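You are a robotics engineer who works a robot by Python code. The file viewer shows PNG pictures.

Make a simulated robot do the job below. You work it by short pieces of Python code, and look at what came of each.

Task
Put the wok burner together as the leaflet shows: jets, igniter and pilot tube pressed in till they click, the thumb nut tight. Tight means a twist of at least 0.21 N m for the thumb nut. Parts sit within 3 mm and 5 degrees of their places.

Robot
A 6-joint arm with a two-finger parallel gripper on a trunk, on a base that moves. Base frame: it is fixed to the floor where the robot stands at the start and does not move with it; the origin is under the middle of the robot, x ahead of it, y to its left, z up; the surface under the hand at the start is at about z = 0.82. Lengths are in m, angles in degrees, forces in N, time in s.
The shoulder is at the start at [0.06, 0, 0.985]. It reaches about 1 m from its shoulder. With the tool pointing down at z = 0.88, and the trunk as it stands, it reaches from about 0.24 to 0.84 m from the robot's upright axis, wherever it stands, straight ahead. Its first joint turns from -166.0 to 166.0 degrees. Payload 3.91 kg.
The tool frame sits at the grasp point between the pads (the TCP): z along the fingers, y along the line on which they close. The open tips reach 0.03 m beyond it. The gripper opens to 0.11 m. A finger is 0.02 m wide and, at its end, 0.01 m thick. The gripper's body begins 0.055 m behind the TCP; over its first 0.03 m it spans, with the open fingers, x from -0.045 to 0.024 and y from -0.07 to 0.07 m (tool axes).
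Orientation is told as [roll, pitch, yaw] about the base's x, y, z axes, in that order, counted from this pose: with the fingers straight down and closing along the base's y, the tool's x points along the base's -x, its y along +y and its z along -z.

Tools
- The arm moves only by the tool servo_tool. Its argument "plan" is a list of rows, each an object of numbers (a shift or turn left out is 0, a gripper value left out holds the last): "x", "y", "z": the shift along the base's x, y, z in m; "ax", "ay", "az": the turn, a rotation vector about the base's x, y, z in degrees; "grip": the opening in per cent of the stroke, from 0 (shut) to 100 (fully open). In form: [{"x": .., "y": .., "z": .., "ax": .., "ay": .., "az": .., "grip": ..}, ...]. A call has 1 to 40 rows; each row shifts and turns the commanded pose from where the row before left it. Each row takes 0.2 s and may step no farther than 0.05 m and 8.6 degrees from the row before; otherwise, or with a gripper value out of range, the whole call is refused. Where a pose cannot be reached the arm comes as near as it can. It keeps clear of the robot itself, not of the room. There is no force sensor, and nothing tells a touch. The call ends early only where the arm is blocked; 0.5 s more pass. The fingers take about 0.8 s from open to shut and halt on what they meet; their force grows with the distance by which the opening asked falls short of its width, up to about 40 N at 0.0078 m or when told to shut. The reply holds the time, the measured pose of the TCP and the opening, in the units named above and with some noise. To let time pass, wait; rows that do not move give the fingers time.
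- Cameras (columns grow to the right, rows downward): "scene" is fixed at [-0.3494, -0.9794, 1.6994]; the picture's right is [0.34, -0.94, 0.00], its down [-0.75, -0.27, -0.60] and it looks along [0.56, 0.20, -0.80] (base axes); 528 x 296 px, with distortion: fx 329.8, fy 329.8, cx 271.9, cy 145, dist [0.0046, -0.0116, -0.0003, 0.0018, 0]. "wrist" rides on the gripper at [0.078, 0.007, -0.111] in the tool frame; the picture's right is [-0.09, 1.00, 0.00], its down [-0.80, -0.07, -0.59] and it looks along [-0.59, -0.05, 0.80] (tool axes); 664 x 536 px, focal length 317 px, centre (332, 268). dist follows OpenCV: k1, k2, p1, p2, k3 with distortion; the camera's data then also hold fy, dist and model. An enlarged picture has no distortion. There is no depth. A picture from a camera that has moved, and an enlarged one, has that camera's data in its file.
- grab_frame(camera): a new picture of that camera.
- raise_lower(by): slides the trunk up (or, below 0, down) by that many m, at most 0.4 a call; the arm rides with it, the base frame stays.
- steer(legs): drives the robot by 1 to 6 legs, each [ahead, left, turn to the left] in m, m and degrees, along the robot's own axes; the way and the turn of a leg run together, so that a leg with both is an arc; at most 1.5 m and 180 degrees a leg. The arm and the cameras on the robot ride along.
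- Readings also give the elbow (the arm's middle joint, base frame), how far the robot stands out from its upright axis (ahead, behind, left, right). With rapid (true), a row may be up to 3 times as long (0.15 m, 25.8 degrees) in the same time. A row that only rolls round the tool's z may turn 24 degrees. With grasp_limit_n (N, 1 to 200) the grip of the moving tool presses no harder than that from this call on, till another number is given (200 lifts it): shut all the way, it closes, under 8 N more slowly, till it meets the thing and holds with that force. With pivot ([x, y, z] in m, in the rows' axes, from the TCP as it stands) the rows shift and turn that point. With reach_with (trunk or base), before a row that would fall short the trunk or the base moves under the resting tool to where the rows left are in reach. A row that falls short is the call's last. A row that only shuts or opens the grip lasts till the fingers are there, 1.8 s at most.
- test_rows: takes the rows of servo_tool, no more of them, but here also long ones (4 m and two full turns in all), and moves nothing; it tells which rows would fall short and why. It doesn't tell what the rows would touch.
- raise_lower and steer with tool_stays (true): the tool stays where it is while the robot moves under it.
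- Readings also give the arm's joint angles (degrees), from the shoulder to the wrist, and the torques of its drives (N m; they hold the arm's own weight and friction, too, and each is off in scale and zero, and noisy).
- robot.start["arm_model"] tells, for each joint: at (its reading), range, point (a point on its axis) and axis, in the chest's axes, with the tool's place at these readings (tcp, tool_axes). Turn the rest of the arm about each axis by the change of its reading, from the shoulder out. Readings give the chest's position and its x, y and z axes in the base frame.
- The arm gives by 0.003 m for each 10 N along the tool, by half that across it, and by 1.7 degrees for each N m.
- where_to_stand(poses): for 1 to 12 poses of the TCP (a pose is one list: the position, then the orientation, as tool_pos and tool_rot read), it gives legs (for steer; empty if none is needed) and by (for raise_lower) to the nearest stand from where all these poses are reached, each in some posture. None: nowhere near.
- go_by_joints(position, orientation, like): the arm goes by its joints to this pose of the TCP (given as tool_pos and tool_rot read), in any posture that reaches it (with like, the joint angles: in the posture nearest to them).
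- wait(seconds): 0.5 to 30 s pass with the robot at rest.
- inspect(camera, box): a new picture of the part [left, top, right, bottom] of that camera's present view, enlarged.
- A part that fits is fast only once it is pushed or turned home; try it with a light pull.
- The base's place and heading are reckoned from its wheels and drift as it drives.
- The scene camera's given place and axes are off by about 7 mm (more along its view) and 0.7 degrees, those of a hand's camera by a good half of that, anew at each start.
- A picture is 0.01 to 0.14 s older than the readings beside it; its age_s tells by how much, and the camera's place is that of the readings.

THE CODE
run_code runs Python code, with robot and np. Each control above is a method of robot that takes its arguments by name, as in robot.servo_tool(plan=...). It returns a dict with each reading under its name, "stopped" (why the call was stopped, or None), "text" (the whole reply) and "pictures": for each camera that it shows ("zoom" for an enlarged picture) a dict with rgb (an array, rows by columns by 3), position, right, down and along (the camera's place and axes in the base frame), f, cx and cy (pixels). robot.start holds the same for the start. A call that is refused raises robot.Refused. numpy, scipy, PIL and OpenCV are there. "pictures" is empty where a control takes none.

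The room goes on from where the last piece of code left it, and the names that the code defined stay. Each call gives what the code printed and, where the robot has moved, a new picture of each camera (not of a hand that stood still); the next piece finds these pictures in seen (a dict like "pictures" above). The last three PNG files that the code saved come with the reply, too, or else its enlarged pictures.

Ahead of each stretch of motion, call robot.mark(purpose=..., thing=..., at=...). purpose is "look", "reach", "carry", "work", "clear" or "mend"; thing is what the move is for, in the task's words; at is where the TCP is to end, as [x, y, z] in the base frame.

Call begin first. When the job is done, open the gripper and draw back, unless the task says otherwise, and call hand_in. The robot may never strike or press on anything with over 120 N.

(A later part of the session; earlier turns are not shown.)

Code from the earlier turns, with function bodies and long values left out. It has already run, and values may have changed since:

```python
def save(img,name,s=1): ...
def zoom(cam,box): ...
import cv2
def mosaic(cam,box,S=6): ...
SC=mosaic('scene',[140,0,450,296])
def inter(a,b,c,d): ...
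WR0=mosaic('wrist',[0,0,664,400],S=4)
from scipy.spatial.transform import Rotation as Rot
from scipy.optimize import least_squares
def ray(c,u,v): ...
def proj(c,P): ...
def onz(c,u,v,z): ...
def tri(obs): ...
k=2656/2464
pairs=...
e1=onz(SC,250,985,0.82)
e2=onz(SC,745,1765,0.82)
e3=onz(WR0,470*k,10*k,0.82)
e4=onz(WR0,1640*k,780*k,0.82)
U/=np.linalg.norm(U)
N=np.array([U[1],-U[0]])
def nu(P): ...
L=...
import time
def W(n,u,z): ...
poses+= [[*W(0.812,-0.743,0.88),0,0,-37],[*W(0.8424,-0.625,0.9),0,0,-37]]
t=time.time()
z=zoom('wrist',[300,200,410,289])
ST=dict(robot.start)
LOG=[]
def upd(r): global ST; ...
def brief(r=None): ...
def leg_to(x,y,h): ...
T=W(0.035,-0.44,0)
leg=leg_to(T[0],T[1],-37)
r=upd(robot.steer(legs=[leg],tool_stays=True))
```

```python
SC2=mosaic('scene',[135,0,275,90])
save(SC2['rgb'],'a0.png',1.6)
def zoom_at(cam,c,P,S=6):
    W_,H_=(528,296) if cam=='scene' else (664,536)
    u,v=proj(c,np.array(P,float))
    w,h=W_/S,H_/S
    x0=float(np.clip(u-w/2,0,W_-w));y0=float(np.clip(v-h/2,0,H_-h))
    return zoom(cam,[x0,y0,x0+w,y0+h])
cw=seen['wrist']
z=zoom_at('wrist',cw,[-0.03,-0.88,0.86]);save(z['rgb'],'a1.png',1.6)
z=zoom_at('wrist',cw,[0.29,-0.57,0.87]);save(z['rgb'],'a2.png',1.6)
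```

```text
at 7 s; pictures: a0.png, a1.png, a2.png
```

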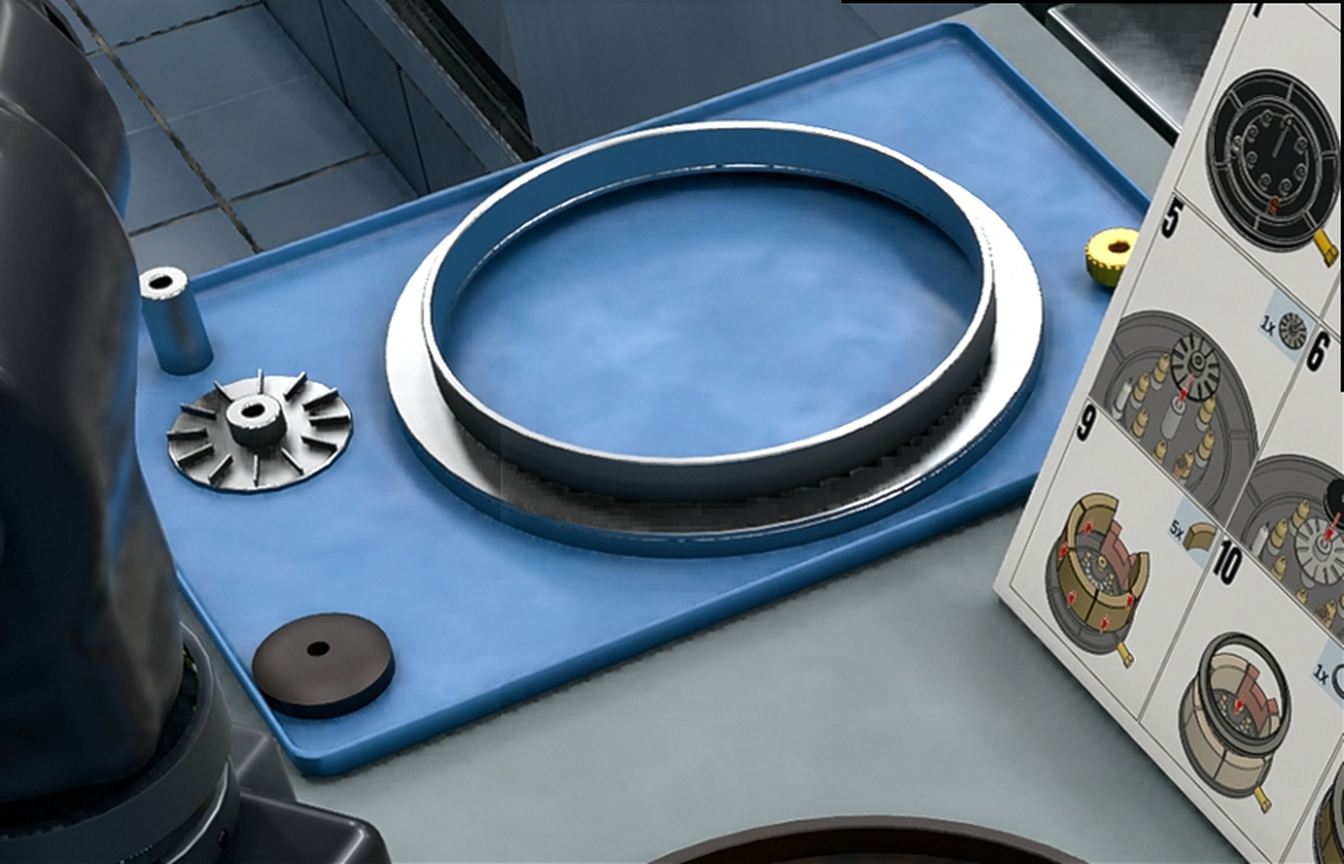

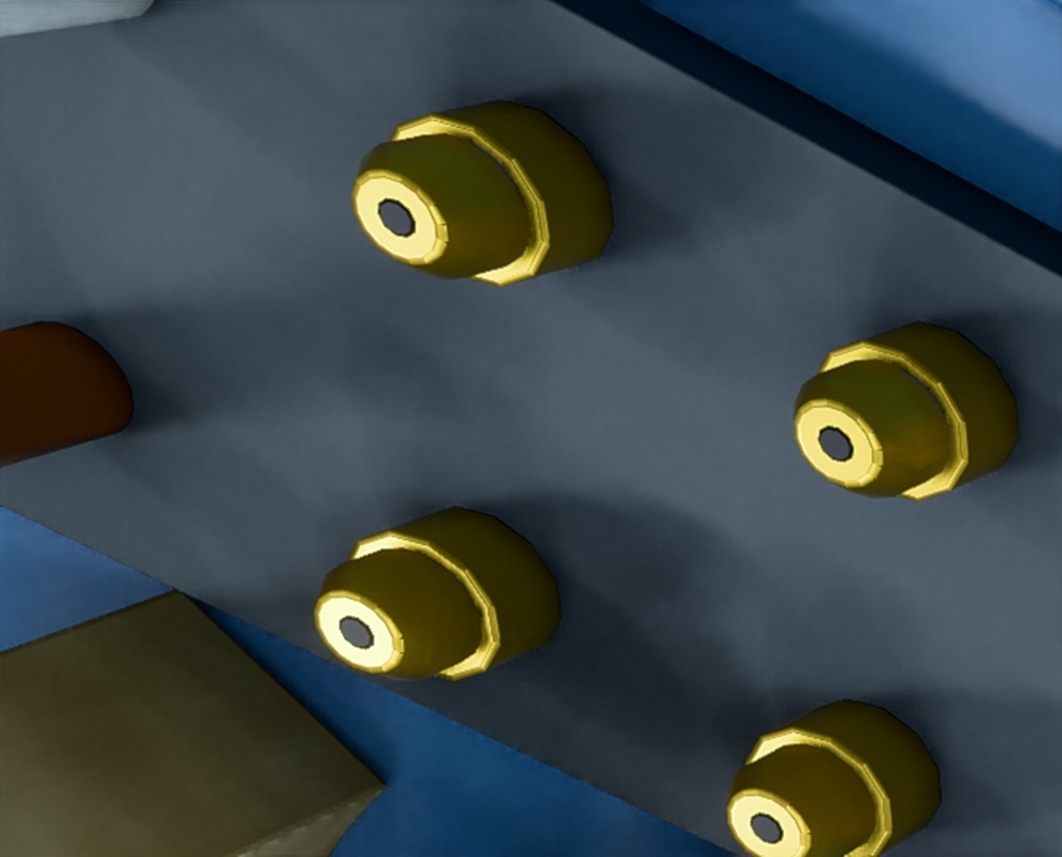

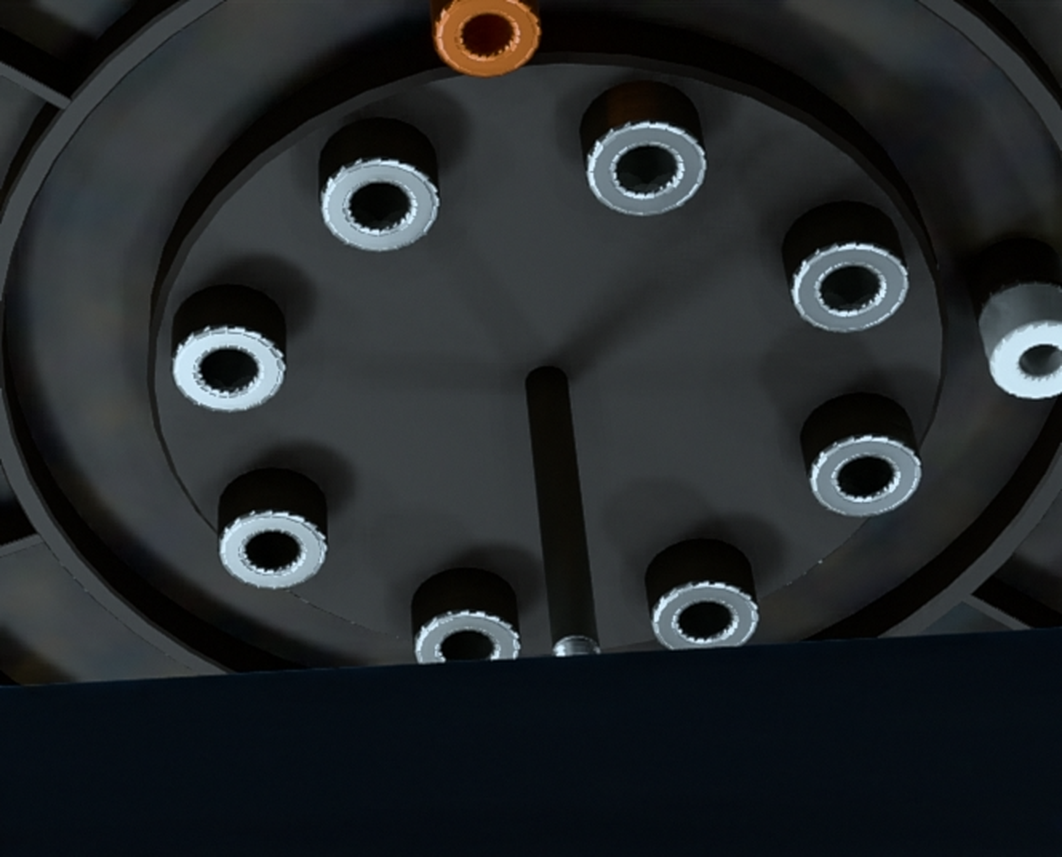

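```python
from scipy import ndimage as ndi
for i in range(3):
    c=robot.grab_frame(camera='wrist')['pictures']['wrist'];print(np.array(c['position']).tolist(),np.array(c['along']).tolist(),c['f'])
R0=np.diag([-1.,1,-1])
def Rt(rot): return Rot.from_euler('xyz',rot,degrees=True).as_matrix()@R0
def camR(c): 
    M=np.stack([c['right'],c['down'],c['along']],1);u,s,vt=np.linalg.svd(M);return u@vt
for cc,s in ((robot.start['pictures']['wrist'],robot.start),(c,ST)):
    R=Rt(s['tool_rot']);print(R.T@(cc['position']-np.array(s['tool_pos'])));print(R.T@camR(cc))
def ortho(c,P,half,res,ax=None):
    n=int(round(half/res));g=np.arange(-n,n+1)*res
    ex,ey=(np.array([1.,0,0]),np.array([0,1.,0])) if ax is None else ax
    X=np.array(P)[None,None]+g[None,:,None]*ex+g[:,None,None]*ey
    uv=proj(c,X.reshape(-1,3)).reshape(len(g),len(g),2).astype(np.float32)-0.5
    return cv2.remap(c['rgb'],uv[...,0],uv[...,1],cv2.INTER_CUBIC)
def samp(c,X,img):
    uv=proj(c,X.reshape(-1,3))-0.5
    return ndi.map_coordinates(img,[uv[:,1],uv[:,0]],order=1,mode='nearest').reshape(X.shape[:-1])
def gray(c,w=(1/3,1/3,1/3)):
    return ndi.gaussian_filter(c['rgb'].astype(float)@np.array(w),0.8)
def fitcirc(c,P,r,sign,dr=0.001,ang=None,w=(1/3,1/3,1/3),it=3,fixr=False,ax=None,img=None):
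    # edge on a circle in a plane; sign=+1: brighter outward
    ex,ey=(np.array([1.,0,0]),np.array([0,1.,0])) if ax is None else ax
    img=gray(c,w) if img is None else img;P=np.array(P,float)
    a=np.radians(np.arange(0,360,4.)) if ang is None else np.radians(ang)
    D=np.cos(a)[:,None]*ex+np.sin(a)[:,None]*ey
    for k_ in range(it):
        rr=r+np.linspace(-dr,dr,61)
        v=samp(c,P+rr[None,:,None]*D[:,None,:],img)
        g=np.gradient(ndi.gaussian_filter1d(v,1.5,axis=1),axis=1)
        g=np.abs(g) if sign==0 else sign*g
        j=g[:,2:-2].argmax(1)+2;ii=np.arange(len(a));st=g[ii,j]
        den=g[ii,j-1]-2*st+g[ii,j+1];off=np.where(den<-1e-9,0.5*(g[ii,j-1]-g[ii,j+1])/np.minimum(den,-1e-9),0)
        re=rr[j]+np.clip(off,-1,1)*(rr[1]-rr[0])
        pts=np.stack([re*np.cos(a),re*np.sin(a)],1);ok=st>0.25*np.percentile(st,70)
        f=lambda x:np.hypot(pts[ok,0]-x[0],pts[ok,1]-x[1])-(r if fixr else x[2])
        s=least_squares(f,[0,0,r],loss='cauchy',f_scale=max(0.00008,dr*0.06),x_scale=0.001)
        P=P+s.x[0]*ex+s.x[1]*ey
        if not fixr: r=s.x[2]
        dr=max(dr*0.7,min(dr,0.0005))
    return P,r,float(np.median(np.abs(s.fun)))
def findring(c,P,rin,rout,search=0.008,res=0.0002,w=(1/3,1/3,1/3),outer=False):
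    o=ortho(c,P,search+rout*1.3,res).astype(np.float32)@np.array(w,np.float32)
    m=int(round((rout*1.25 if outer else rout)/res));yy,xx=np.mgrid[-m:m+1,-m:m+1]*res;rr=np.hypot(xx,yy)
    A=(rr<rin);B=(rr>=rin)&(rr<rout)
    K=B/B.sum()-A/A.sum()
    if outer:
        C=(rr>=rout)&(rr<rout*1.25);K=K+B/B.sum()-C/C.sum()
    s=cv2.matchTemplate(o,K.astype(np.float32),cv2.TM_CCORR)
    j=np.unravel_index(s.argmax(),s.shape);n=(s.shape[0]-1)/2
    return np.array(P)+np.array([(j[1]-n)*res,(j[0]-n)*res,0]),float(s.max())
def tile(ims,name,cols=5,s=1):
    h=max(i.shape[0] for i in ims);w=max(i.shape[1] for i in ims);rows=(len(ims)+cols-1)//cols
    o=np.zeros((rows*h,min(cols,len(ims))*w,3),np.uint8)
    for k_,i in enumerate(ims): o[k_//cols*h:k_//cols*h+i.shape[0],k_%cols*w:k_%cols*w+i.shape[1]]=i
    save(o,name,s)
def drawc(c,P,rs,half,res):
    o=ortho(c,P,half,res).copy();n=(o.shape[0]-1)//2
    for r in rs:
        for a in np.radians(np.arange(0,360,10)): o[int(round(n+r/res*np.sin(a))),int(round(n+r/res*np.cos(a)))]=(255,0,0)
    o[n,n-3:n+4]=(0,255,0);o[n-3:n+4,n]=(0,255,0)
    return o
PT={n:tri([(SC,*a),(WR0,b[0]*k,b[1]*k)])[0] for n,(a,b) in pairs.items()}
def inside(c,P,m):
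    u,v=proj(c,np.array(P));H_,W_=c['rgb'].shape[:2];d=(np.array(P)-c['position'])@c['along'];px=m*c['f']/d*1.4
    return d>0 and px<u<W_-px and px<v<H_-px
ims=[];Zs=[]
for n in ['j1','j2','j3','j4','j5','j6','j7','j8','s1','s2','s3','s4','s7','s8']:
    P=PT[n];z=next((z for z in Zs if inside(z,P,0.016)),None)
    if z is None: z=zoom_at('wrist',c,P);Zs.append(z)
    if n[0]=='j':
        Q,s=findring(z,P,0.002,0.0045);Q,r,e=fitcirc(z,Q,0.002,1,0.0007);rs=[r]
    else:
        Q,s=findring(z,P,0.0045,0.009,outer=True);Q1,r1,e1=fitcirc(z,Q,0.0045,1);Q,r,e=fitcirc(z,Q,0.009,-1);rs=[r1,r];print('   inner',(Q1-Q)*1000,r1)
    print(n,Q,round(s),round(r*1000,2),round(e*1000,3));ims.append(drawc(z,Q,rs,0.013,0.0001))
tile(ims,'a0.png')
```

```text
[-0.0874, -0.5884, 1.2711] [0.592, -0.0556, -0.804] 316.7
[-0.0874, -0.5884, 1.2711] [0.592, -0.0556, -0.804] 316.7
[-0.0874, -0.5884, 1.2711] [0.592, -0.0556, -0.804] 316.7
[ 0.0789  0.0078 -0.1105]
[[-0.0863 -0.8013 -0.592 ]
 [ 0.9963 -0.0699 -0.0507]
 [-0.0007 -0.5941  0.8044]]
[ 0.0781  0.0063 -0.1126]
[[-0.0908 -0.8009 -0.5919]
 [ 0.9959 -0.0721 -0.0552]
 [ 0.0016 -0.5945  0.8041]]
j1 [ 0.0297 -0.7553  0.8727] 80 2.02 0.025
j2 [ 0.0738 -0.7864  0.8726] 81 2.0 0.038
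j3 [ 0.0019 -0.7962  0.8706] 95 2.02 0.028
j4 [ 0.046  -0.827   0.8713] 91 2.02 0.023
j5 [-0.0266 -0.8356  0.8715] 115 2.0 0.025
j6 [ 0.0178 -0.8673  0.8706] 119 1.99 0.026
j7 [-0.0547 -0.8766  0.8699] 115 2.01 0.026
j8 [-0.0105 -0.9076  0.8701] 120 1.99 0.029
   inner [ 0.0589 -0.0225  0.    ] 0.005138692616504676
s1 [ 0.2326 -0.5938  0.8747] 243 9.68 0.075
   inner [ 0.0388 -0.028   0.    ] 0.005161234727359794
s2 [ 0.2273 -0.5495  0.8766] 181 9.68 0.074
   inner [-0.0434 -0.0255  0.    ] 0.005127089076739468
s3 [ 0.2548 -0.5156  0.878 ] 169 9.66 0.059
   inner [-0.0097 -0.0407  0.    ] 0.005116228114887804
s4 [ 0.3017 -0.511   0.8756] 181 9.78 0.085
   inner [ 0.0379 -0.0488  0.    ] 0.005089699792112349
s7 [ 0.3129 -0.6183  0.8736] 258 9.7 0.122
   inner [ 0.1986 -0.0605  0.    ] 0.005214197529475024
s8 [ 0.2687 -0.6225  0.8727] 291 9.67 0.132
at 7 s; pictures: a0.png
```

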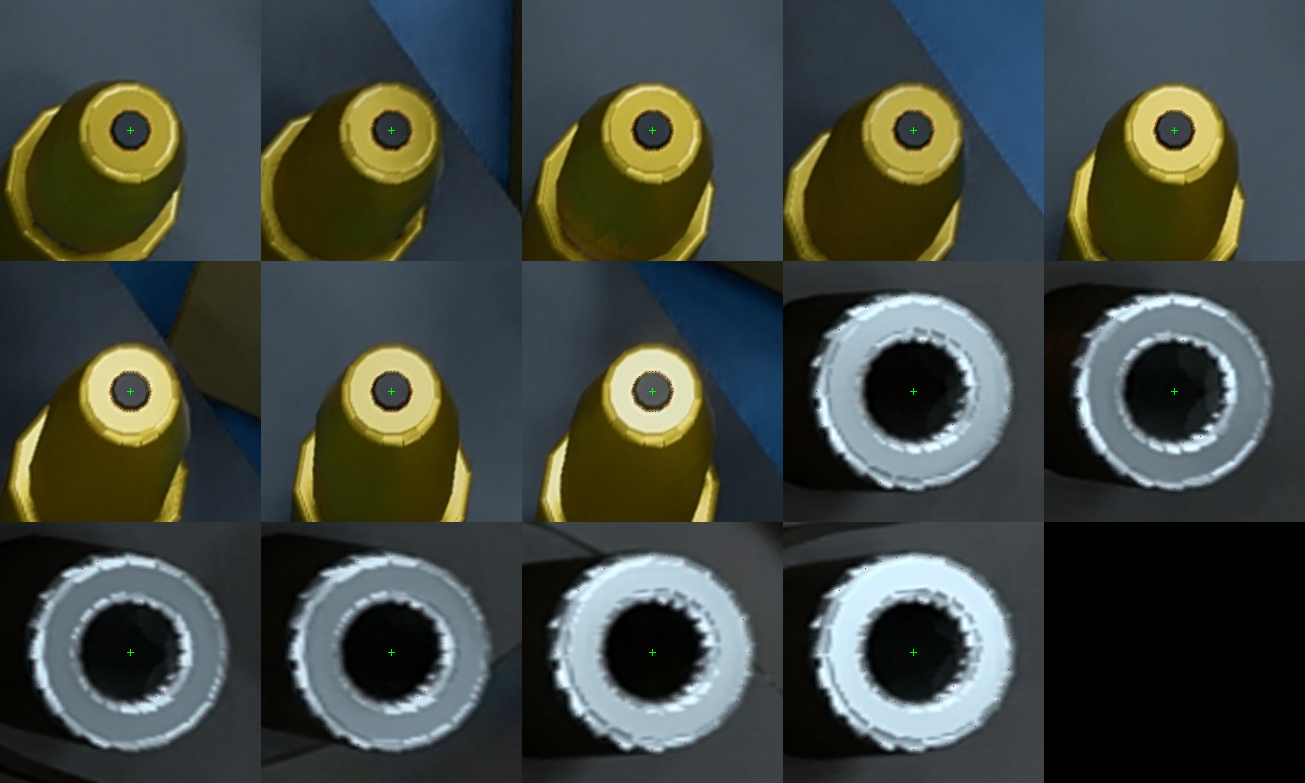

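```python
VIEWS=[]
def camxy(c,P):
    d=camR(c).T@(np.array(P)-c['position']);return d[:2]/d[2]
def meas_feat(z,n,P,search=0.008):
    if n[0]=='j':
        Q,s=findring(z,P,0.002,0.0045,search=search);Q,r,e=fitcirc(z,Q,0.002,1,0.0007);rs=[r];ok=(e<0.00008 and abs(r-0.002)<0.0003 and s>25)
    elif n[0]=='s':
        Q,s=findring(z,P,0.0051,0.0097,outer=True,search=search);Q1,r1,e1=fitcirc(z,Q,0.0051,1,0.0007);Q,r,e=fitcirc(z,Q,0.0097,-1,0.0008);rs=[r1,r]
        ok=(e<0.00018 and np.linalg.norm(Q-Q1)<0.0004 and abs(r-0.0097)<0.0007 and s>60)
    return Q,rs,ok
V={'c':{a:b for a,b in c.items() if a!='rgb'},'st':dict(ST),'obs':{},'stand':1}
for n in ['j1','j2','j3','j4','j5','j6','j7','j8','s1','s2','s3','s4','s7','s8']:
    P=PT[n];z=next((z for z in Zs if inside(z,P,0.016)),None)
    if z is None: z=zoom_at('wrist',c,P);Zs.append(z)
    Q,rs,ok=meas_feat(z,n,P)
    if ok: V['obs'][n]=camxy(z,Q);PT[n]=Q
VIEWS.append(V);print(V['obs'].keys())
zl=zoom('wrist',[160,205,160+664/6,205+536/6]);zr=zoom('wrist',[410,190,410+664/6,190+536/6])
def bright(im,g=0.6): return (255*(im/255.)**g).astype(np.uint8)
save(bright(zl['rgb']),'a0.png',2);save(bright(zr['rgb']),'a1.png',2)
print(zl['f'],zl['cx'],zl['cy'],zr['cx'],zr['cy'])
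```

```text
dict_keys(['j1', 'j2', 'j3', 'j4', 'j5', 'j6', 'j7', 'j8', 's1', 's2', 's3', 's4', 's7', 's8'])
1899.6 1031.7 378.1 -467.9 468.0
at 7 s; pictures: a0.png, a1.png
```

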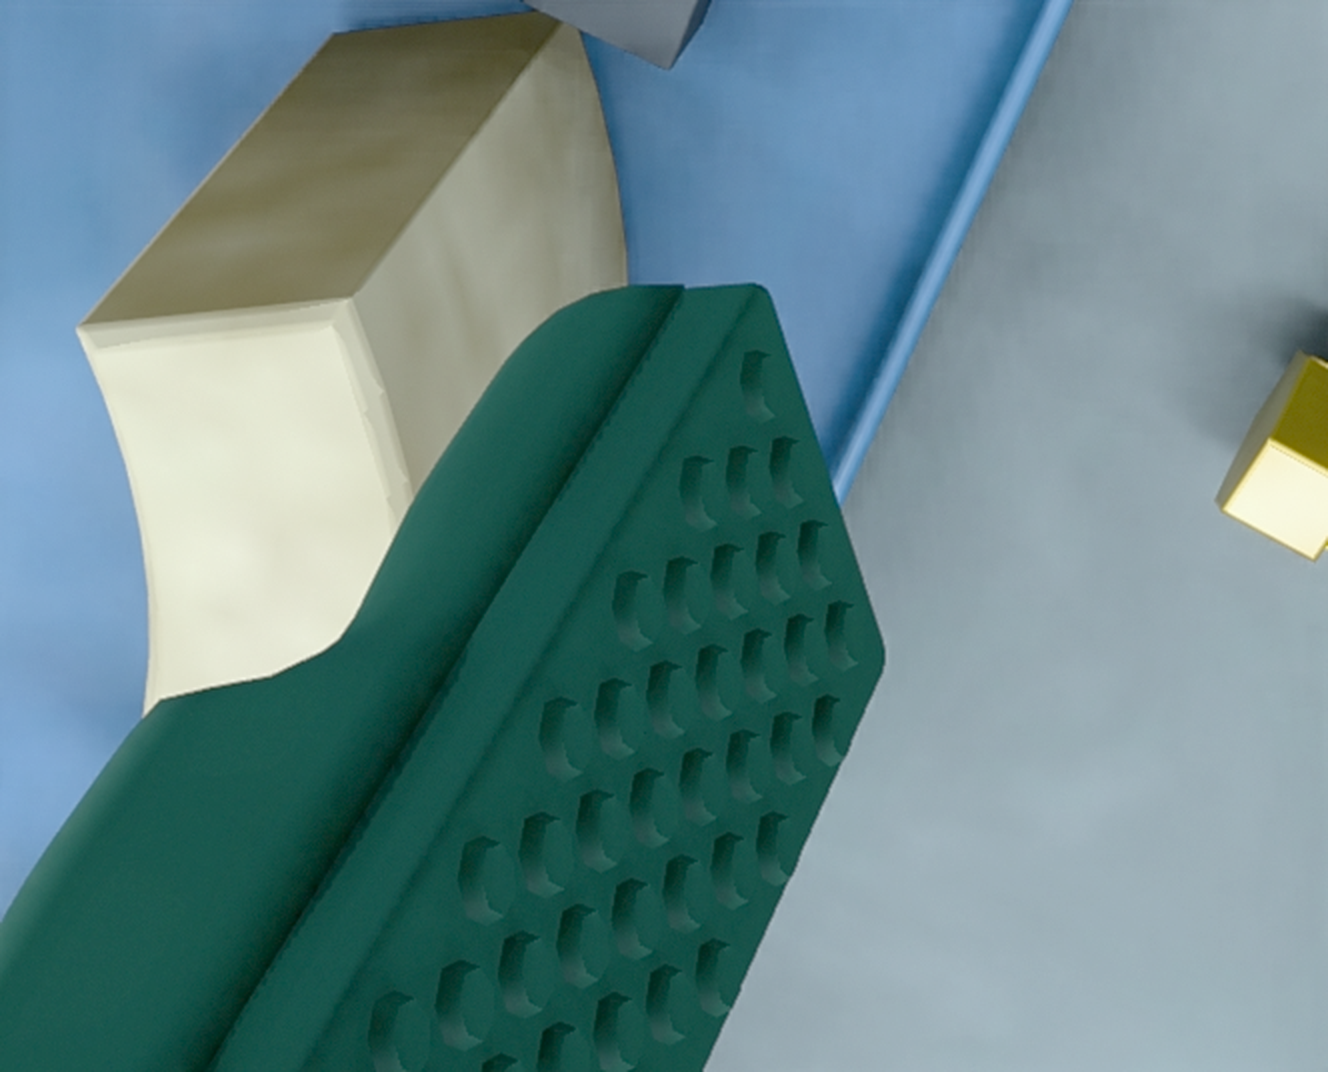

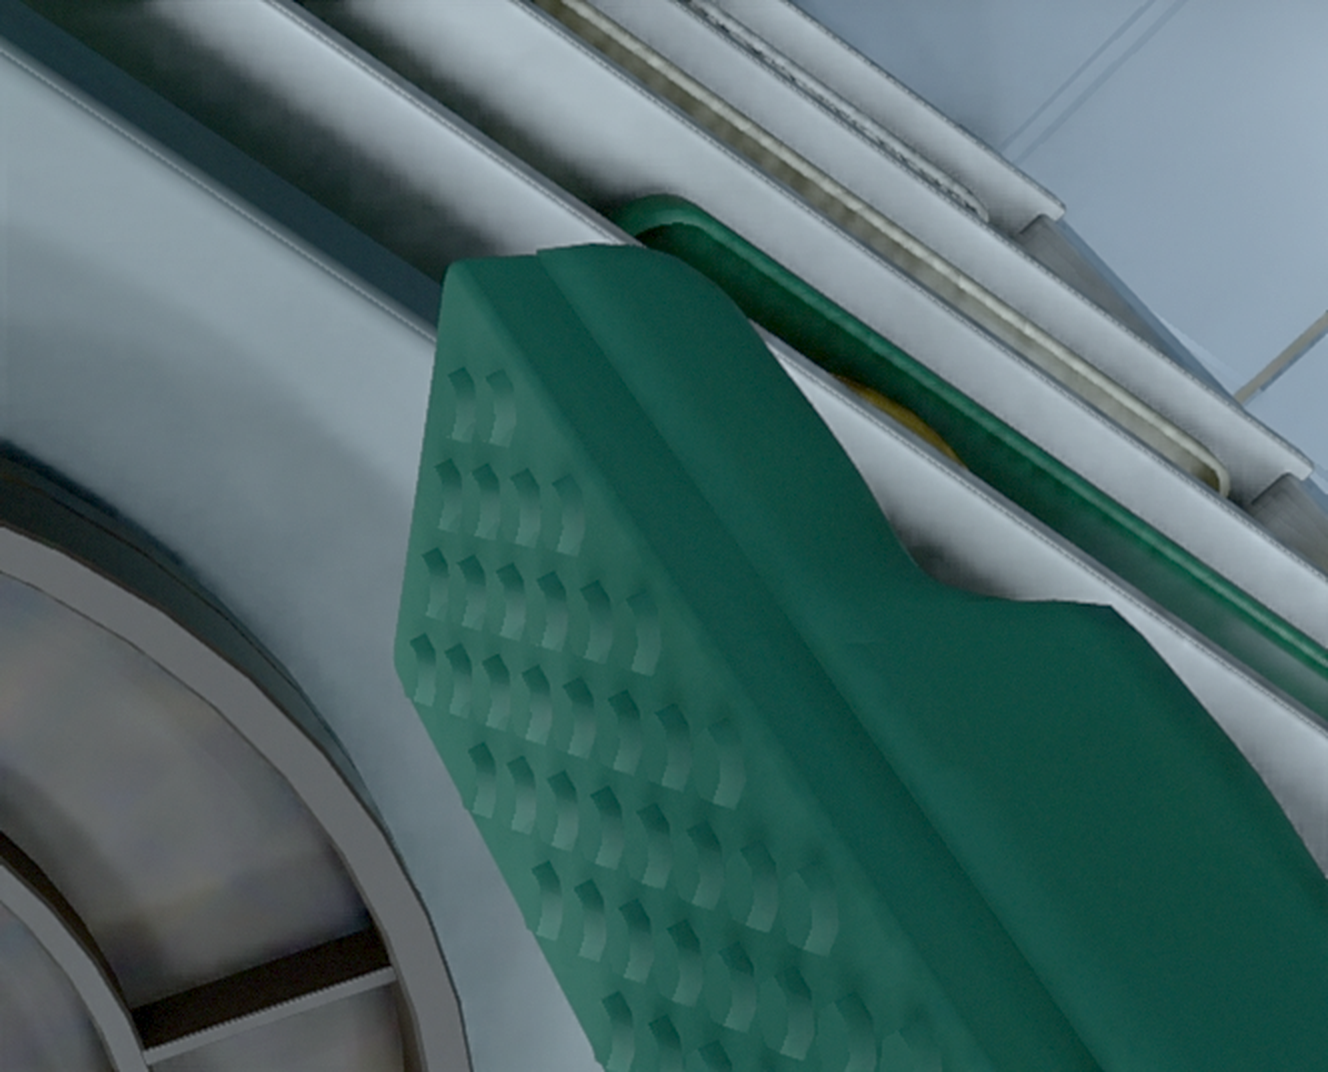

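```python
HEp=np.array([0.0785,0.007,-0.1113])
a=(np.array([[-0.0863,-0.8013,-0.592],[0.9963,-0.0699,-0.0507],[-0.0007,-0.5941,0.8044]])+np.array([[-0.0908,-0.8009,-0.5919],[0.9959,-0.0721,-0.0552],[0.0016,-0.5945,0.8041]]))/2
u_,s_,vt=np.linalg.svd(a);HER=u_@vt
def nxy(z,u,v,s=1): return np.array([(u/s-z['cx'])/z['f'],(v/s-z['cy'])/z['f']])
FO=[(nxy(zl,765,283,2),1,-1),(nxy(zl,886,657,2),-1,-1),(nxy(zr,447,262,2),1,1),(nxy(zr,393,662,2),-1,1)]
for xy,sx,sy in FO:
    d=HER@np.array([*xy,1]);print(sx,sy,HEp+d*(0.03-HEp[2])/d[2])
```

```text
1 -1 [ 0.0042 -0.0549  0.03  ]
-1 -1 [-0.0152 -0.055   0.03  ]
1 1 [0.0036 0.057  0.03  ]
-1 1 [-0.0158  0.0571  0.03  ]
at 7 s; pictures: none, as the robot has not moved
```

```python
def nomtool(c):
    R=camR(c)@HER.T;return np.array(c['position'])-R@HEp,R
CAM=c
def getcam(r=None):
    global CAM
    if r is not None and 'wrist' in r.get('pictures',{}): CAM=r['pictures']['wrist']
    else: CAM=robot.grab_frame(camera='wrist')['pictures']['wrist']
    return CAM
def Ryaw(y): return Rt([0,0,y])
def rpy(R): return Rot.from_matrix(R@R0.T).as_euler('xyz',degrees=True)
def curve(pts,rad=0.04):
    pts=[np.array(p,float) for p in pts];out=[pts[0]]
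    for i in range(1,len(pts)-1):
        a,b,c_=pts[i-1],pts[i],pts[i+1];r=rad[i-1] if np.ndim(rad) else rad
        la,lc=np.linalg.norm(a-b),np.linalg.norm(c_-b)
        p=b+(a-b)/la*min(r,la*(1 if i==1 else 0.5));q=b+(c_-b)/lc*min(r,lc*(1 if i==len(pts)-2 else 0.5))
        for t in np.linspace(0,1,20): out.append((1-t)**2*p+2*t*(1-t)*b+t*t*q)
    out.append(pts[-1]);out=np.array(out)
    s=np.r_[0,np.cumsum(np.linalg.norm(np.diff(out,axis=0),axis=1))]
    return out,s
def profile(L,vmax,v0,v1,acc):
    if L<1e-9: return np.array([1.])
    for n in range(1,200):
        i=np.arange(n);v=np.minimum(vmax,np.minimum(v0+acc*i,v1+acc*(n-1-i)))
        if v.sum()>=L: return np.cumsum(v)/v.sum()
def rows_for(pts,Ra,Rb,grip=None,vmax=0.045,v0=0.012,v1=0.006,acc=0.014,rad=0.04,rspan=(0,1),grip_at=0,wmax=8.0):
    out,s=curve(pts,rad);L=s[-1]
    rv=Rot.from_matrix(Rb@Ra.T).as_rotvec(degrees=True);ang=np.linalg.norm(rv)
    sc=1.0
    while True:
        f=profile(max(L,1e-4),vmax*sc,v0*sc,v1*sc,acc*sc)
        g=np.clip((f-rspan[0])/(rspan[1]-rspan[0]),0,1)
        if np.max(np.diff(np.r_[0,g]))*ang<=wmax: break
        sc*=0.93
    P=np.stack([np.interp(f*L,s,out[:,j]) for j in range(3)],1) if L>1e-9 else np.tile(out[-1],(len(f),1))
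    dP=np.diff(np.vstack([out[0],P]),axis=0);dg=np.diff(np.r_[0,g]);rows=[]
    for i in range(len(f)):
        row=dict(x=float(dP[i,0]),y=float(dP[i,1]),z=float(dP[i,2]),ax=float(rv[0]*dg[i]),ay=float(rv[1]*dg[i]),az=float(rv[2]*dg[i]))
        if grip is not None and f[i]>=grip_at: row['grip']=float(grip)
        rows.append(row)
    return rows
def run(rows,**kw):
    r=upd(robot.servo_tool(plan=rows,**kw));getcam(r)
    extra=[l for l in r['text'].split('\n') if l.split(':')[0] not in ('clock','tool_pos','tool_rot','opening','joint angles','joint torques','elbow','trunk travel left (down, up)','robot x, y, heading','stands out','chest position','chest axes')]
    if extra or r['stopped']: print('!!',extra,r['stopped'])
    return r
def gp(w): return float(np.clip(w/0.11*100,0,100))
p0,Ra=nomtool(CAM);print(p0,rpy(Ra))
tgt=W(0.44,-0.545,1.02)
rows=rows_for([p0,tgt],Ra,Ryaw(-24),grip=gp(0.034))
print(len(rows),robot.test_rows(plan=rows)['text'])
robot.mark(purpose='reach',thing='jet',at=tgt.tolist())
r=run(rows);brief();p,R=nomtool(CAM);print(tgt,p,rpy(R))
```

```text
[-0.0089 -0.5958  1.1598] [-0.1655 -0.0051 -0.031 ]
7 every row is in reach
!! ["joints allow a turn about the tool's z of: [210.0, -130.0]"] None
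t 8.8 pos [0.0213, -0.7021, 1.0191] rot [0.2, -0.1, -23.8] open 0.0334 stop None
  q [42.1, 20.0, 0.0, 92.1, 0.2, 67.9, -43.1] tau [-0.02, -14.69, -0.39, -7.07, -0.77, 0.0, -0.05] base [-0.1324, -0.2695, -24.7] chest [-0.1377, -0.2695, 0.9853]
[ 0.0213 -0.7001  1.02  ] [ 0.0209 -0.702   1.0194] [  0.2562  -0.0861 -23.7939]
at 9 s; pictures: scene, wrist
```

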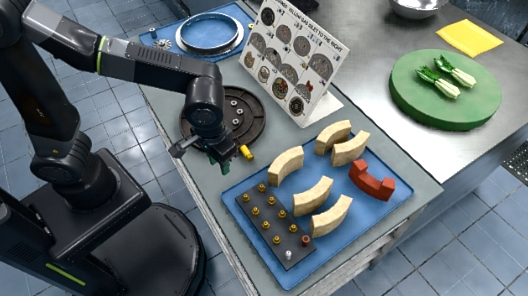

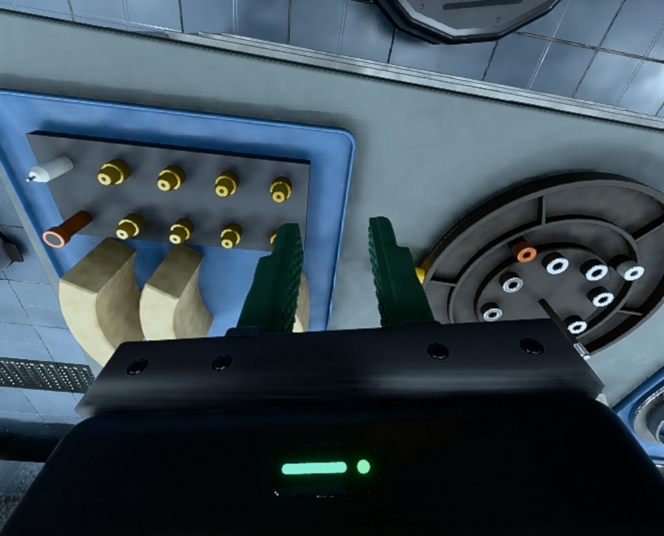

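```python
DH=np.zeros(6)  # camera error: shift (tool axes) and turn (tool axes, rad)
DH[:3]=[0.0043,-0.001,0.0025]
def truecam(c,dh=None):
    dh=DH if dh is None else dh
    p,R=nomtool(c);Rc=R@Rot.from_rotvec(dh[3:]).as_matrix()@HER
    d=dict(c);d.update(position=p+R@(HEp+dh[:3]),right=Rc[:,0],down=Rc[:,1],along=Rc[:,2]);return d
def observe(names,search=0.008,show='a0.png',store=True,margin=0.016,S=6):
    ct=truecam(CAM);Zs=[];ims=[];V={'c':{a:b for a,b in CAM.items() if a!='rgb'},'st':dict(ST),'obs':{},'stand':STAND}
    for n in names:
        P=PT[n]
        if not inside(ct,P,0.006): continue
        mg=margin if n[0]!='j' else 0.003+search
        z=next((z for z in Zs if inside(z,P,mg)),None)
        if z is None:
            d=(P-ct['position'])@ct['along'];Sx=float(np.clip(536*d/(316.7*2*mg*1.45),2,S))
            z=truecam(zoom_at('wrist',ct,P,Sx));Zs.append(z)
        Q,rs,ok=meas_feat(z,n,P,search)
        o=drawc(z,Q,rs,0.012,0.00012);cv2.putText(o,n+(' ok' if ok else ' BAD'),(3,14),0,0.5,(255,0,255),1);ims.append(o)
        if ok: V['obs'][n]=camxy(z,Q)
        print(n,ok,((Q-P)*1000).round(2),np.round(np.array(rs)*1000,2),end=' | ')
    print()
    if show and ims: tile(ims,show,cols=7)
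    if store: VIEWS.append(V)
    return V
STAND=1
for n in PT:
    if n not in VIEWS[0]['obs']: PT[n]=PT[n]+np.array([-0.005,0.003,0])
for n in PT: PT[n]=PT[n]+np.array([-0.0043,-0.001,0])
V=observe(['j1','j3','j4','j5','j6','j7','j8','s1','s2','s3','s4','s5','s7','s8'],search=0.01)
zl=zoom('wrist',[280,205,280+664/6,205+536/6]);save(bright(zl['rgb']),'a1.png',2);print(zl['f'],zl['cx'],zl['cy'])
```

```text
j1 True [-0.81 -1.16  0.  ] [2.] | j3 True [-0.39 -0.64  0.  ] [2.01] | j4 True [-0.87 -0.3   0.  ] [2.] | j5 True [ 0.06 -0.12  0.  ] [1.99] | j6 True [-0.52  0.07  0.  ] [1.99] | j7 True [0.37 0.2  0.  ] [2.] | j8 True [-0.13  0.46  0.  ] [1.98] | s1 True [-5.13 -4.49  0.  ] [5.07 9.5 ] | s2 True [-5.74 -5.94  0.  ] [5.11 9.39] | s3 True [-6.83 -7.14  0.  ] [5.11 9.35] | s4 True [-6.8  -6.11  0.  ] [5.12 9.52] | s5 True [-6.93 -6.18  0.  ] [5.21 9.64] | s7 False [5.74 4.47 0.  ] [ 5.21 10.06] | s8 True [-4.58 -3.35  0.  ] [5.07 9.62] | 
1899.6 311.9 378.1
at 9 s; pictures: a0.png, a1.png
```

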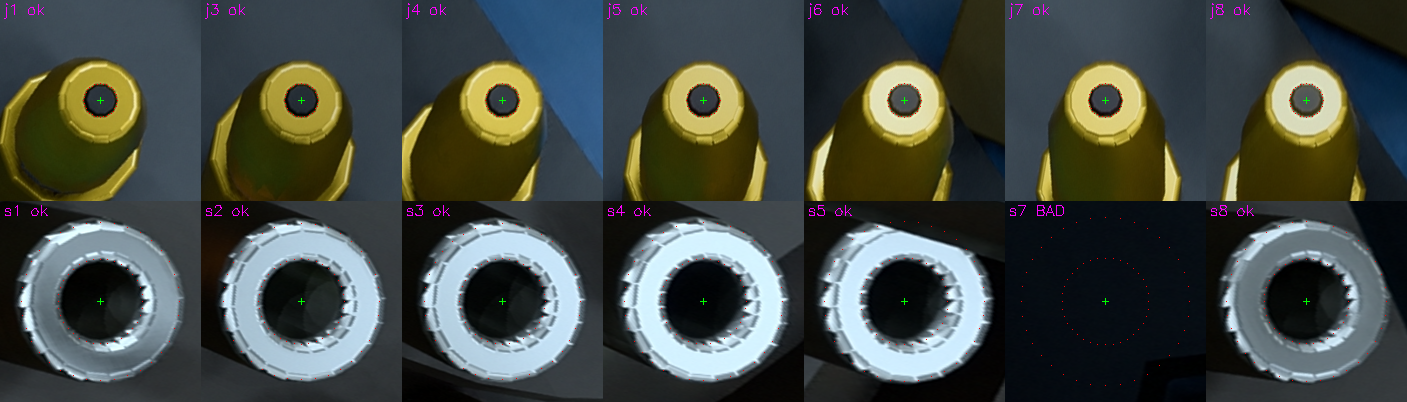

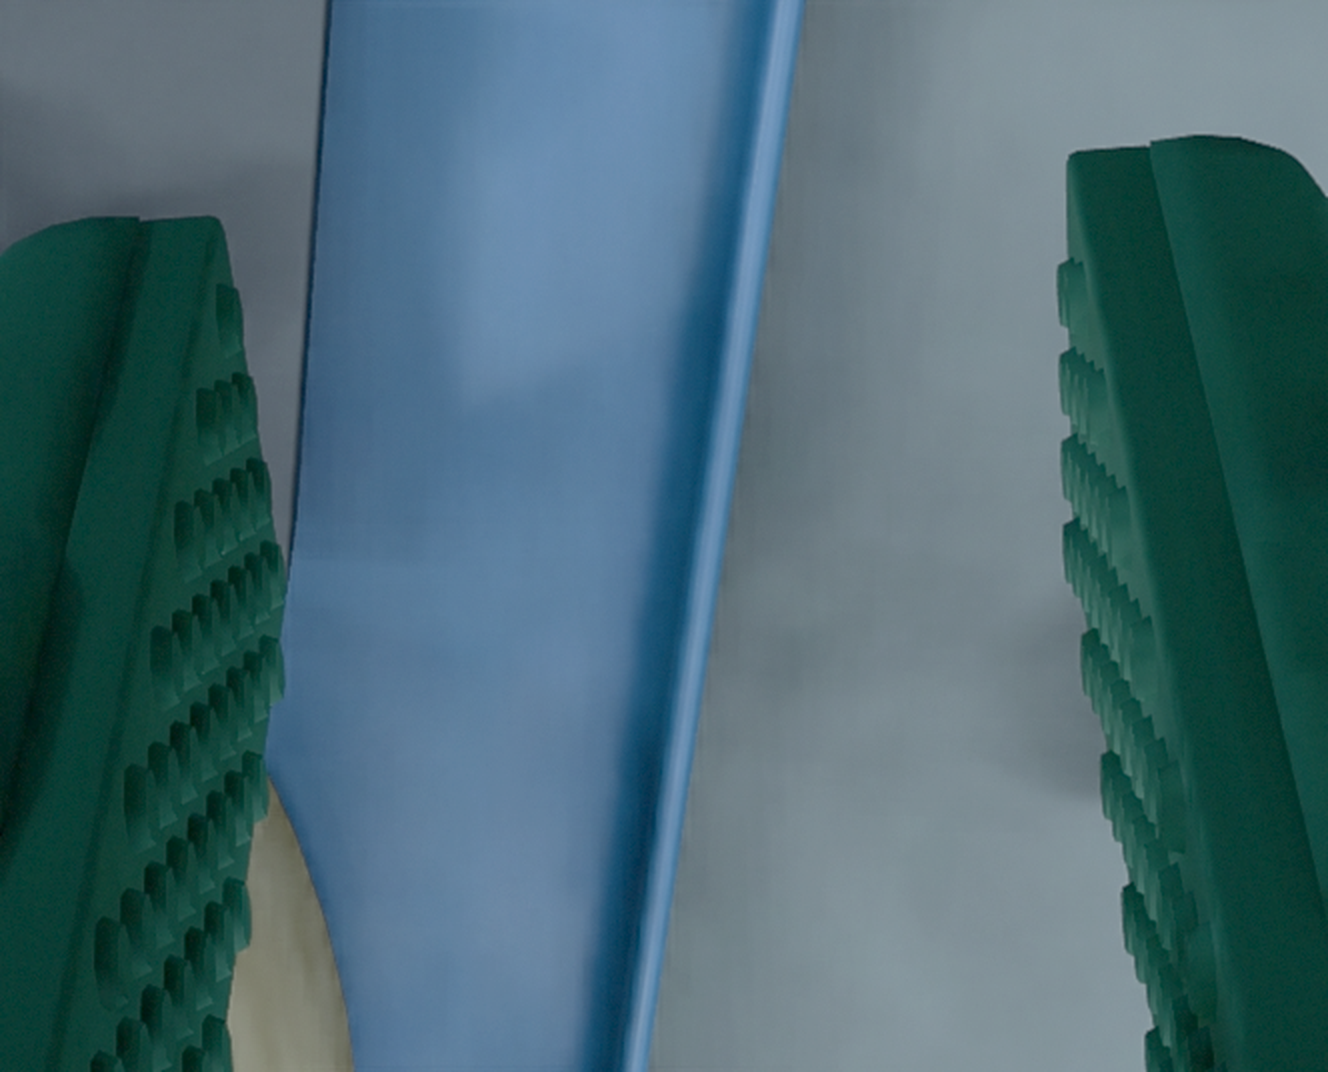

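```python
FOBS=[(xy,sx,sy,0.1097) for xy,sx,sy in FO]+[(nxy(zl,219,215,2),1,-1,0.0334),(nxy(zl,1068,153,2),1,1,0.0334)]
JN=['j%d'%i for i in range(1,9)];SN=['s%d'%i for i in range(1,9)]
def socket(b,i):
    a=b[4]-np.radians(45)*i;return np.array([b[0]+b[3]*np.cos(a),b[1]+b[3]*np.sin(a),b[2]])
BUR=np.array([0.28,-0.568,0.872,0.059,np.radians(-152)])
def BA(views,sp=0.0005,sr=0.1,verbose=True):
    global DH,BUR
    nv=len(views)
    x0=np.r_[DH,BUR,np.concatenate([PT[n][:2] for n in JN]),PT['j1'][2],0.001,0.0097,np.zeros(6*nv)]
    def unpack(x):
        pts={n:socket(x[6:11],i) for i,n in enumerate(SN)}
        for i,n in enumerate(JN): pts[n]=np.array([x[11+2*i],x[12+2*i],x[27]])
        return x[:6],pts,x[28],x[29],x[30:].reshape(-1,6)
    def f(x,det=False):
        dh,pts,g,hw,dv=unpack(x);res=[];Rh=Rot.from_rotvec(dh[3:]).as_matrix()@HER;ph=HEp+dh[:3];dd=[]
        for V,d in zip(views,dv):
            p,R=nomtool(V['c']);p=p+d[:3];R=Rot.from_rotvec(d[3:]).as_matrix()@R
            pc=p+R@ph;Rc=R@Rh;e=[]
            for n,xy in V['obs'].items():
                if n not in pts: continue
                q=Rc.T@(pts[n]-pc);er=(q[:2]/q[2]-xy)*q[2];e.append(er);res+=list(er/(0.00006 if n[0]=='j' else 0.00012))
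            dd.append(np.sqrt(np.mean(np.square(e))) if e else 0)
            res+=list(d[:3]/sp)+list(d[3:]/np.radians(sr))
        fe=[]
        for xy,sx,sy,op in FOBS:
            q=Rh.T@(np.array([sx*hw,sy*(op+g)/2,0.03])-ph);er=(q[:2]/q[2]-xy)*q[2];res+=list(er/0.0003);fe.append(er)
        res+=list(dh[:3]/0.004)+list(dh[3:]/np.radians(0.4))+[(hw-0.0097)/0.0005,(g-0.001)/0.001]
        return (dd,fe) if det else np.array(res)
    s=least_squares(f,x0,x_scale=0.001,loss='soft_l1',f_scale=2)
    dh,pts,g,hw,dv=unpack(s.x);DH=dh.copy();BUR=s.x[6:11].copy();PT.update(pts)
    for V,d in zip(views,dv): V['dv']=d.copy()
    if verbose:
        sd=np.sqrt(np.diag(np.linalg.inv(s.jac.T@s.jac)))
        print('dh mm',dh[:3]*1000,'deg',np.degrees(dh[3:]),'sd',sd[:3]*1000,np.degrees(sd[3:6]));print('bur',BUR[:4],np.degrees(BUR[4]),'sd',sd[6:10]*1000,'jz',s.x[27],sd[27]*1000,'g,hw',g,hw,'cost',s.cost)
        dd,fe=f(s.x,True)
        for d,e in list(zip(dv,dd))[-8:]: print('  view',(d[:3]*1000).round(2),np.degrees(d[3:]).round(2),round(e*1000,3))
        print('  finger',(np.array(fe)*1000).round(2).tolist())
BA(VIEWS)
for n in JN: print(n,PT[n],nu(PT[n]))
```

```text
dh mm [ 4.2067 -0.2817  0.4906] deg [ 0.35    0.3944 -0.0966] sd [0.5502 0.3813 0.8359] [0.092  0.1026 0.1482]
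bur [ 0.2863 -0.5682  0.8625  0.0597] -152.10579732657578 sd [1.8988 0.9386 1.8987 0.2833] jz 0.8664315206646298 1.9170723165273729 g,hw 0.0015965364412032317 0.009590286808491923 cost 3.369104373337221
  view [ 0.12  0.08 -0.01] [-0.02 -0.01  0.02] 0.025
  view [-0.12 -0.08  0.01] [ 0.    0.02 -0.01] 0.026
  finger [[-0.03, -0.01], [0.02, -0.04], [0.09, -0.02], [0.01, 0.04], [0.06, 0.03], [-0.15, -0.02]]
j1 [ 0.025  -0.7604  0.8664] [ 0.4794 -0.5908  0.8664]
j2 [ 0.0698 -0.7918  0.8664] [ 0.534  -0.5887  0.8664]
j3 [-0.0035 -0.8011  0.8664] [ 0.4813 -0.6405  0.8664]
j4 [ 0.0413 -0.8325  0.8664] [ 0.536  -0.6384  0.8664]
j5 [-0.032  -0.8419  0.8664] [ 0.4832 -0.6902  0.8664]
j6 [ 0.0128 -0.8733  0.8664] [ 0.5379 -0.6881  0.8664]
j7 [-0.0605 -0.8827  0.8664] [ 0.4851 -0.7399  0.8664]
j8 [-0.0157 -0.9141  0.8664] [ 0.5398 -0.7378  0.8664]
at 9 s; pictures: none, as the robot has not moved
```

```python
YAW=-37.0
def goto(tgt,Rb,via=(),**kw):
    p0,Ra=nomtool(CAM);sk={k_:kw.pop(k_) for k_ in ('grasp_limit_n',) if k_ in kw}
    rows=rows_for([p0,*via,tgt],Ra,Rb,**kw);r=run(rows,**sk);p,R=nomtool(CAM)
    print(len(rows),'rows; err mm',((p-tgt)*1000).round(2),'rot err',Rot.from_matrix(R@Rb.T).as_rotvec(degrees=True).round(2),'open',ST['opening'],'t',ST['clock'])
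    return r
tgt=np.array([*PT['j1'][:2],0.912])
robot.mark(purpose='reach',thing='jet',at=tgt.tolist())
r=goto(tgt,Ryaw(YAW),via=[tgt+[0,0,0.04]],rspan=(0,0.8));brief()
V=observe(JN+SN,search=0.004);BA(VIEWS)
ct=truecam(CAM);z=truecam(zoom_at('wrist',ct,PT['j1']-[0,0,0.008],4));save(bright(z['rgb'],0.8),'a1.png',2)
```

```text
!! ["joints allow a turn about the tool's z of: [200.0, -140.0]"] None
6 rows; err mm [ 0.95  2.56 -0.03] rot err [ 0.13  0.11 -0.17] open 0.0334 t 10.3
t 10.3 pos [0.0269, -0.7581, 0.9125] rot [-0.1, 0.2, -37.2] open 0.0334 stop None
  q [44.0, 34.9, 0.0, 90.2, -0.1, 55.0, -31.5] tau [-0.3, -19.42, -0.54, -5.71, -0.6, -0.1, -0.14] base [-0.1324, -0.2695, -24.7] chest [-0.1376, -0.27, 0.9853]
j1 True [-1.42  0.78  0.  ] [2.03] | j2 True [-2.1   1.32  0.  ] [2.03] | j3 True [-0.89  1.36  0.  ] [2.04] | j4 False [4.85 0.42 0.  ] [1.75] | j5 True [-0.42  1.94  0.  ] [2.04] | j6 True [-1.09  2.42  0.  ] [2.04] | j7 True [0.03 2.44 0.  ] [2.06] | j8 True [-0.61  2.89  0.  ] [2.05] | 
dh mm [ 3.9696 -0.3354  0.5524] deg [ 0.3106  0.4512 -0.0675] sd [0.5246 0.3328 0.8189] [0.0783 0.0888 0.139 ]
bur [ 0.2881 -0.5677  0.8599  0.06  ] -152.14156454106663 sd [1.6608 0.8461 1.6892 0.2436] jz 0.8631994685965362 1.3606210460185668 g,hw 0.001507416913407136 0.009574480725877701 cost 7.152222117506244
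  view [-0.06  0.42  0.09] [-0.03 -0.01  0.03] 0.03
  view [-0.27 -0.17 -0.88] [-0.01  0.03  0.  ] 0.027
  view [ 0.34 -0.23  0.69] [ 0.03 -0.02 -0.04] 0.008
  finger [[-0.06, 0.03], [-0.0, -0.0], [0.08, -0.07], [0.02, -0.01], [0.08, 0.03], [-0.19, -0.04]]
at 10 s; pictures: scene, wrist, a0.png, a1.png
```

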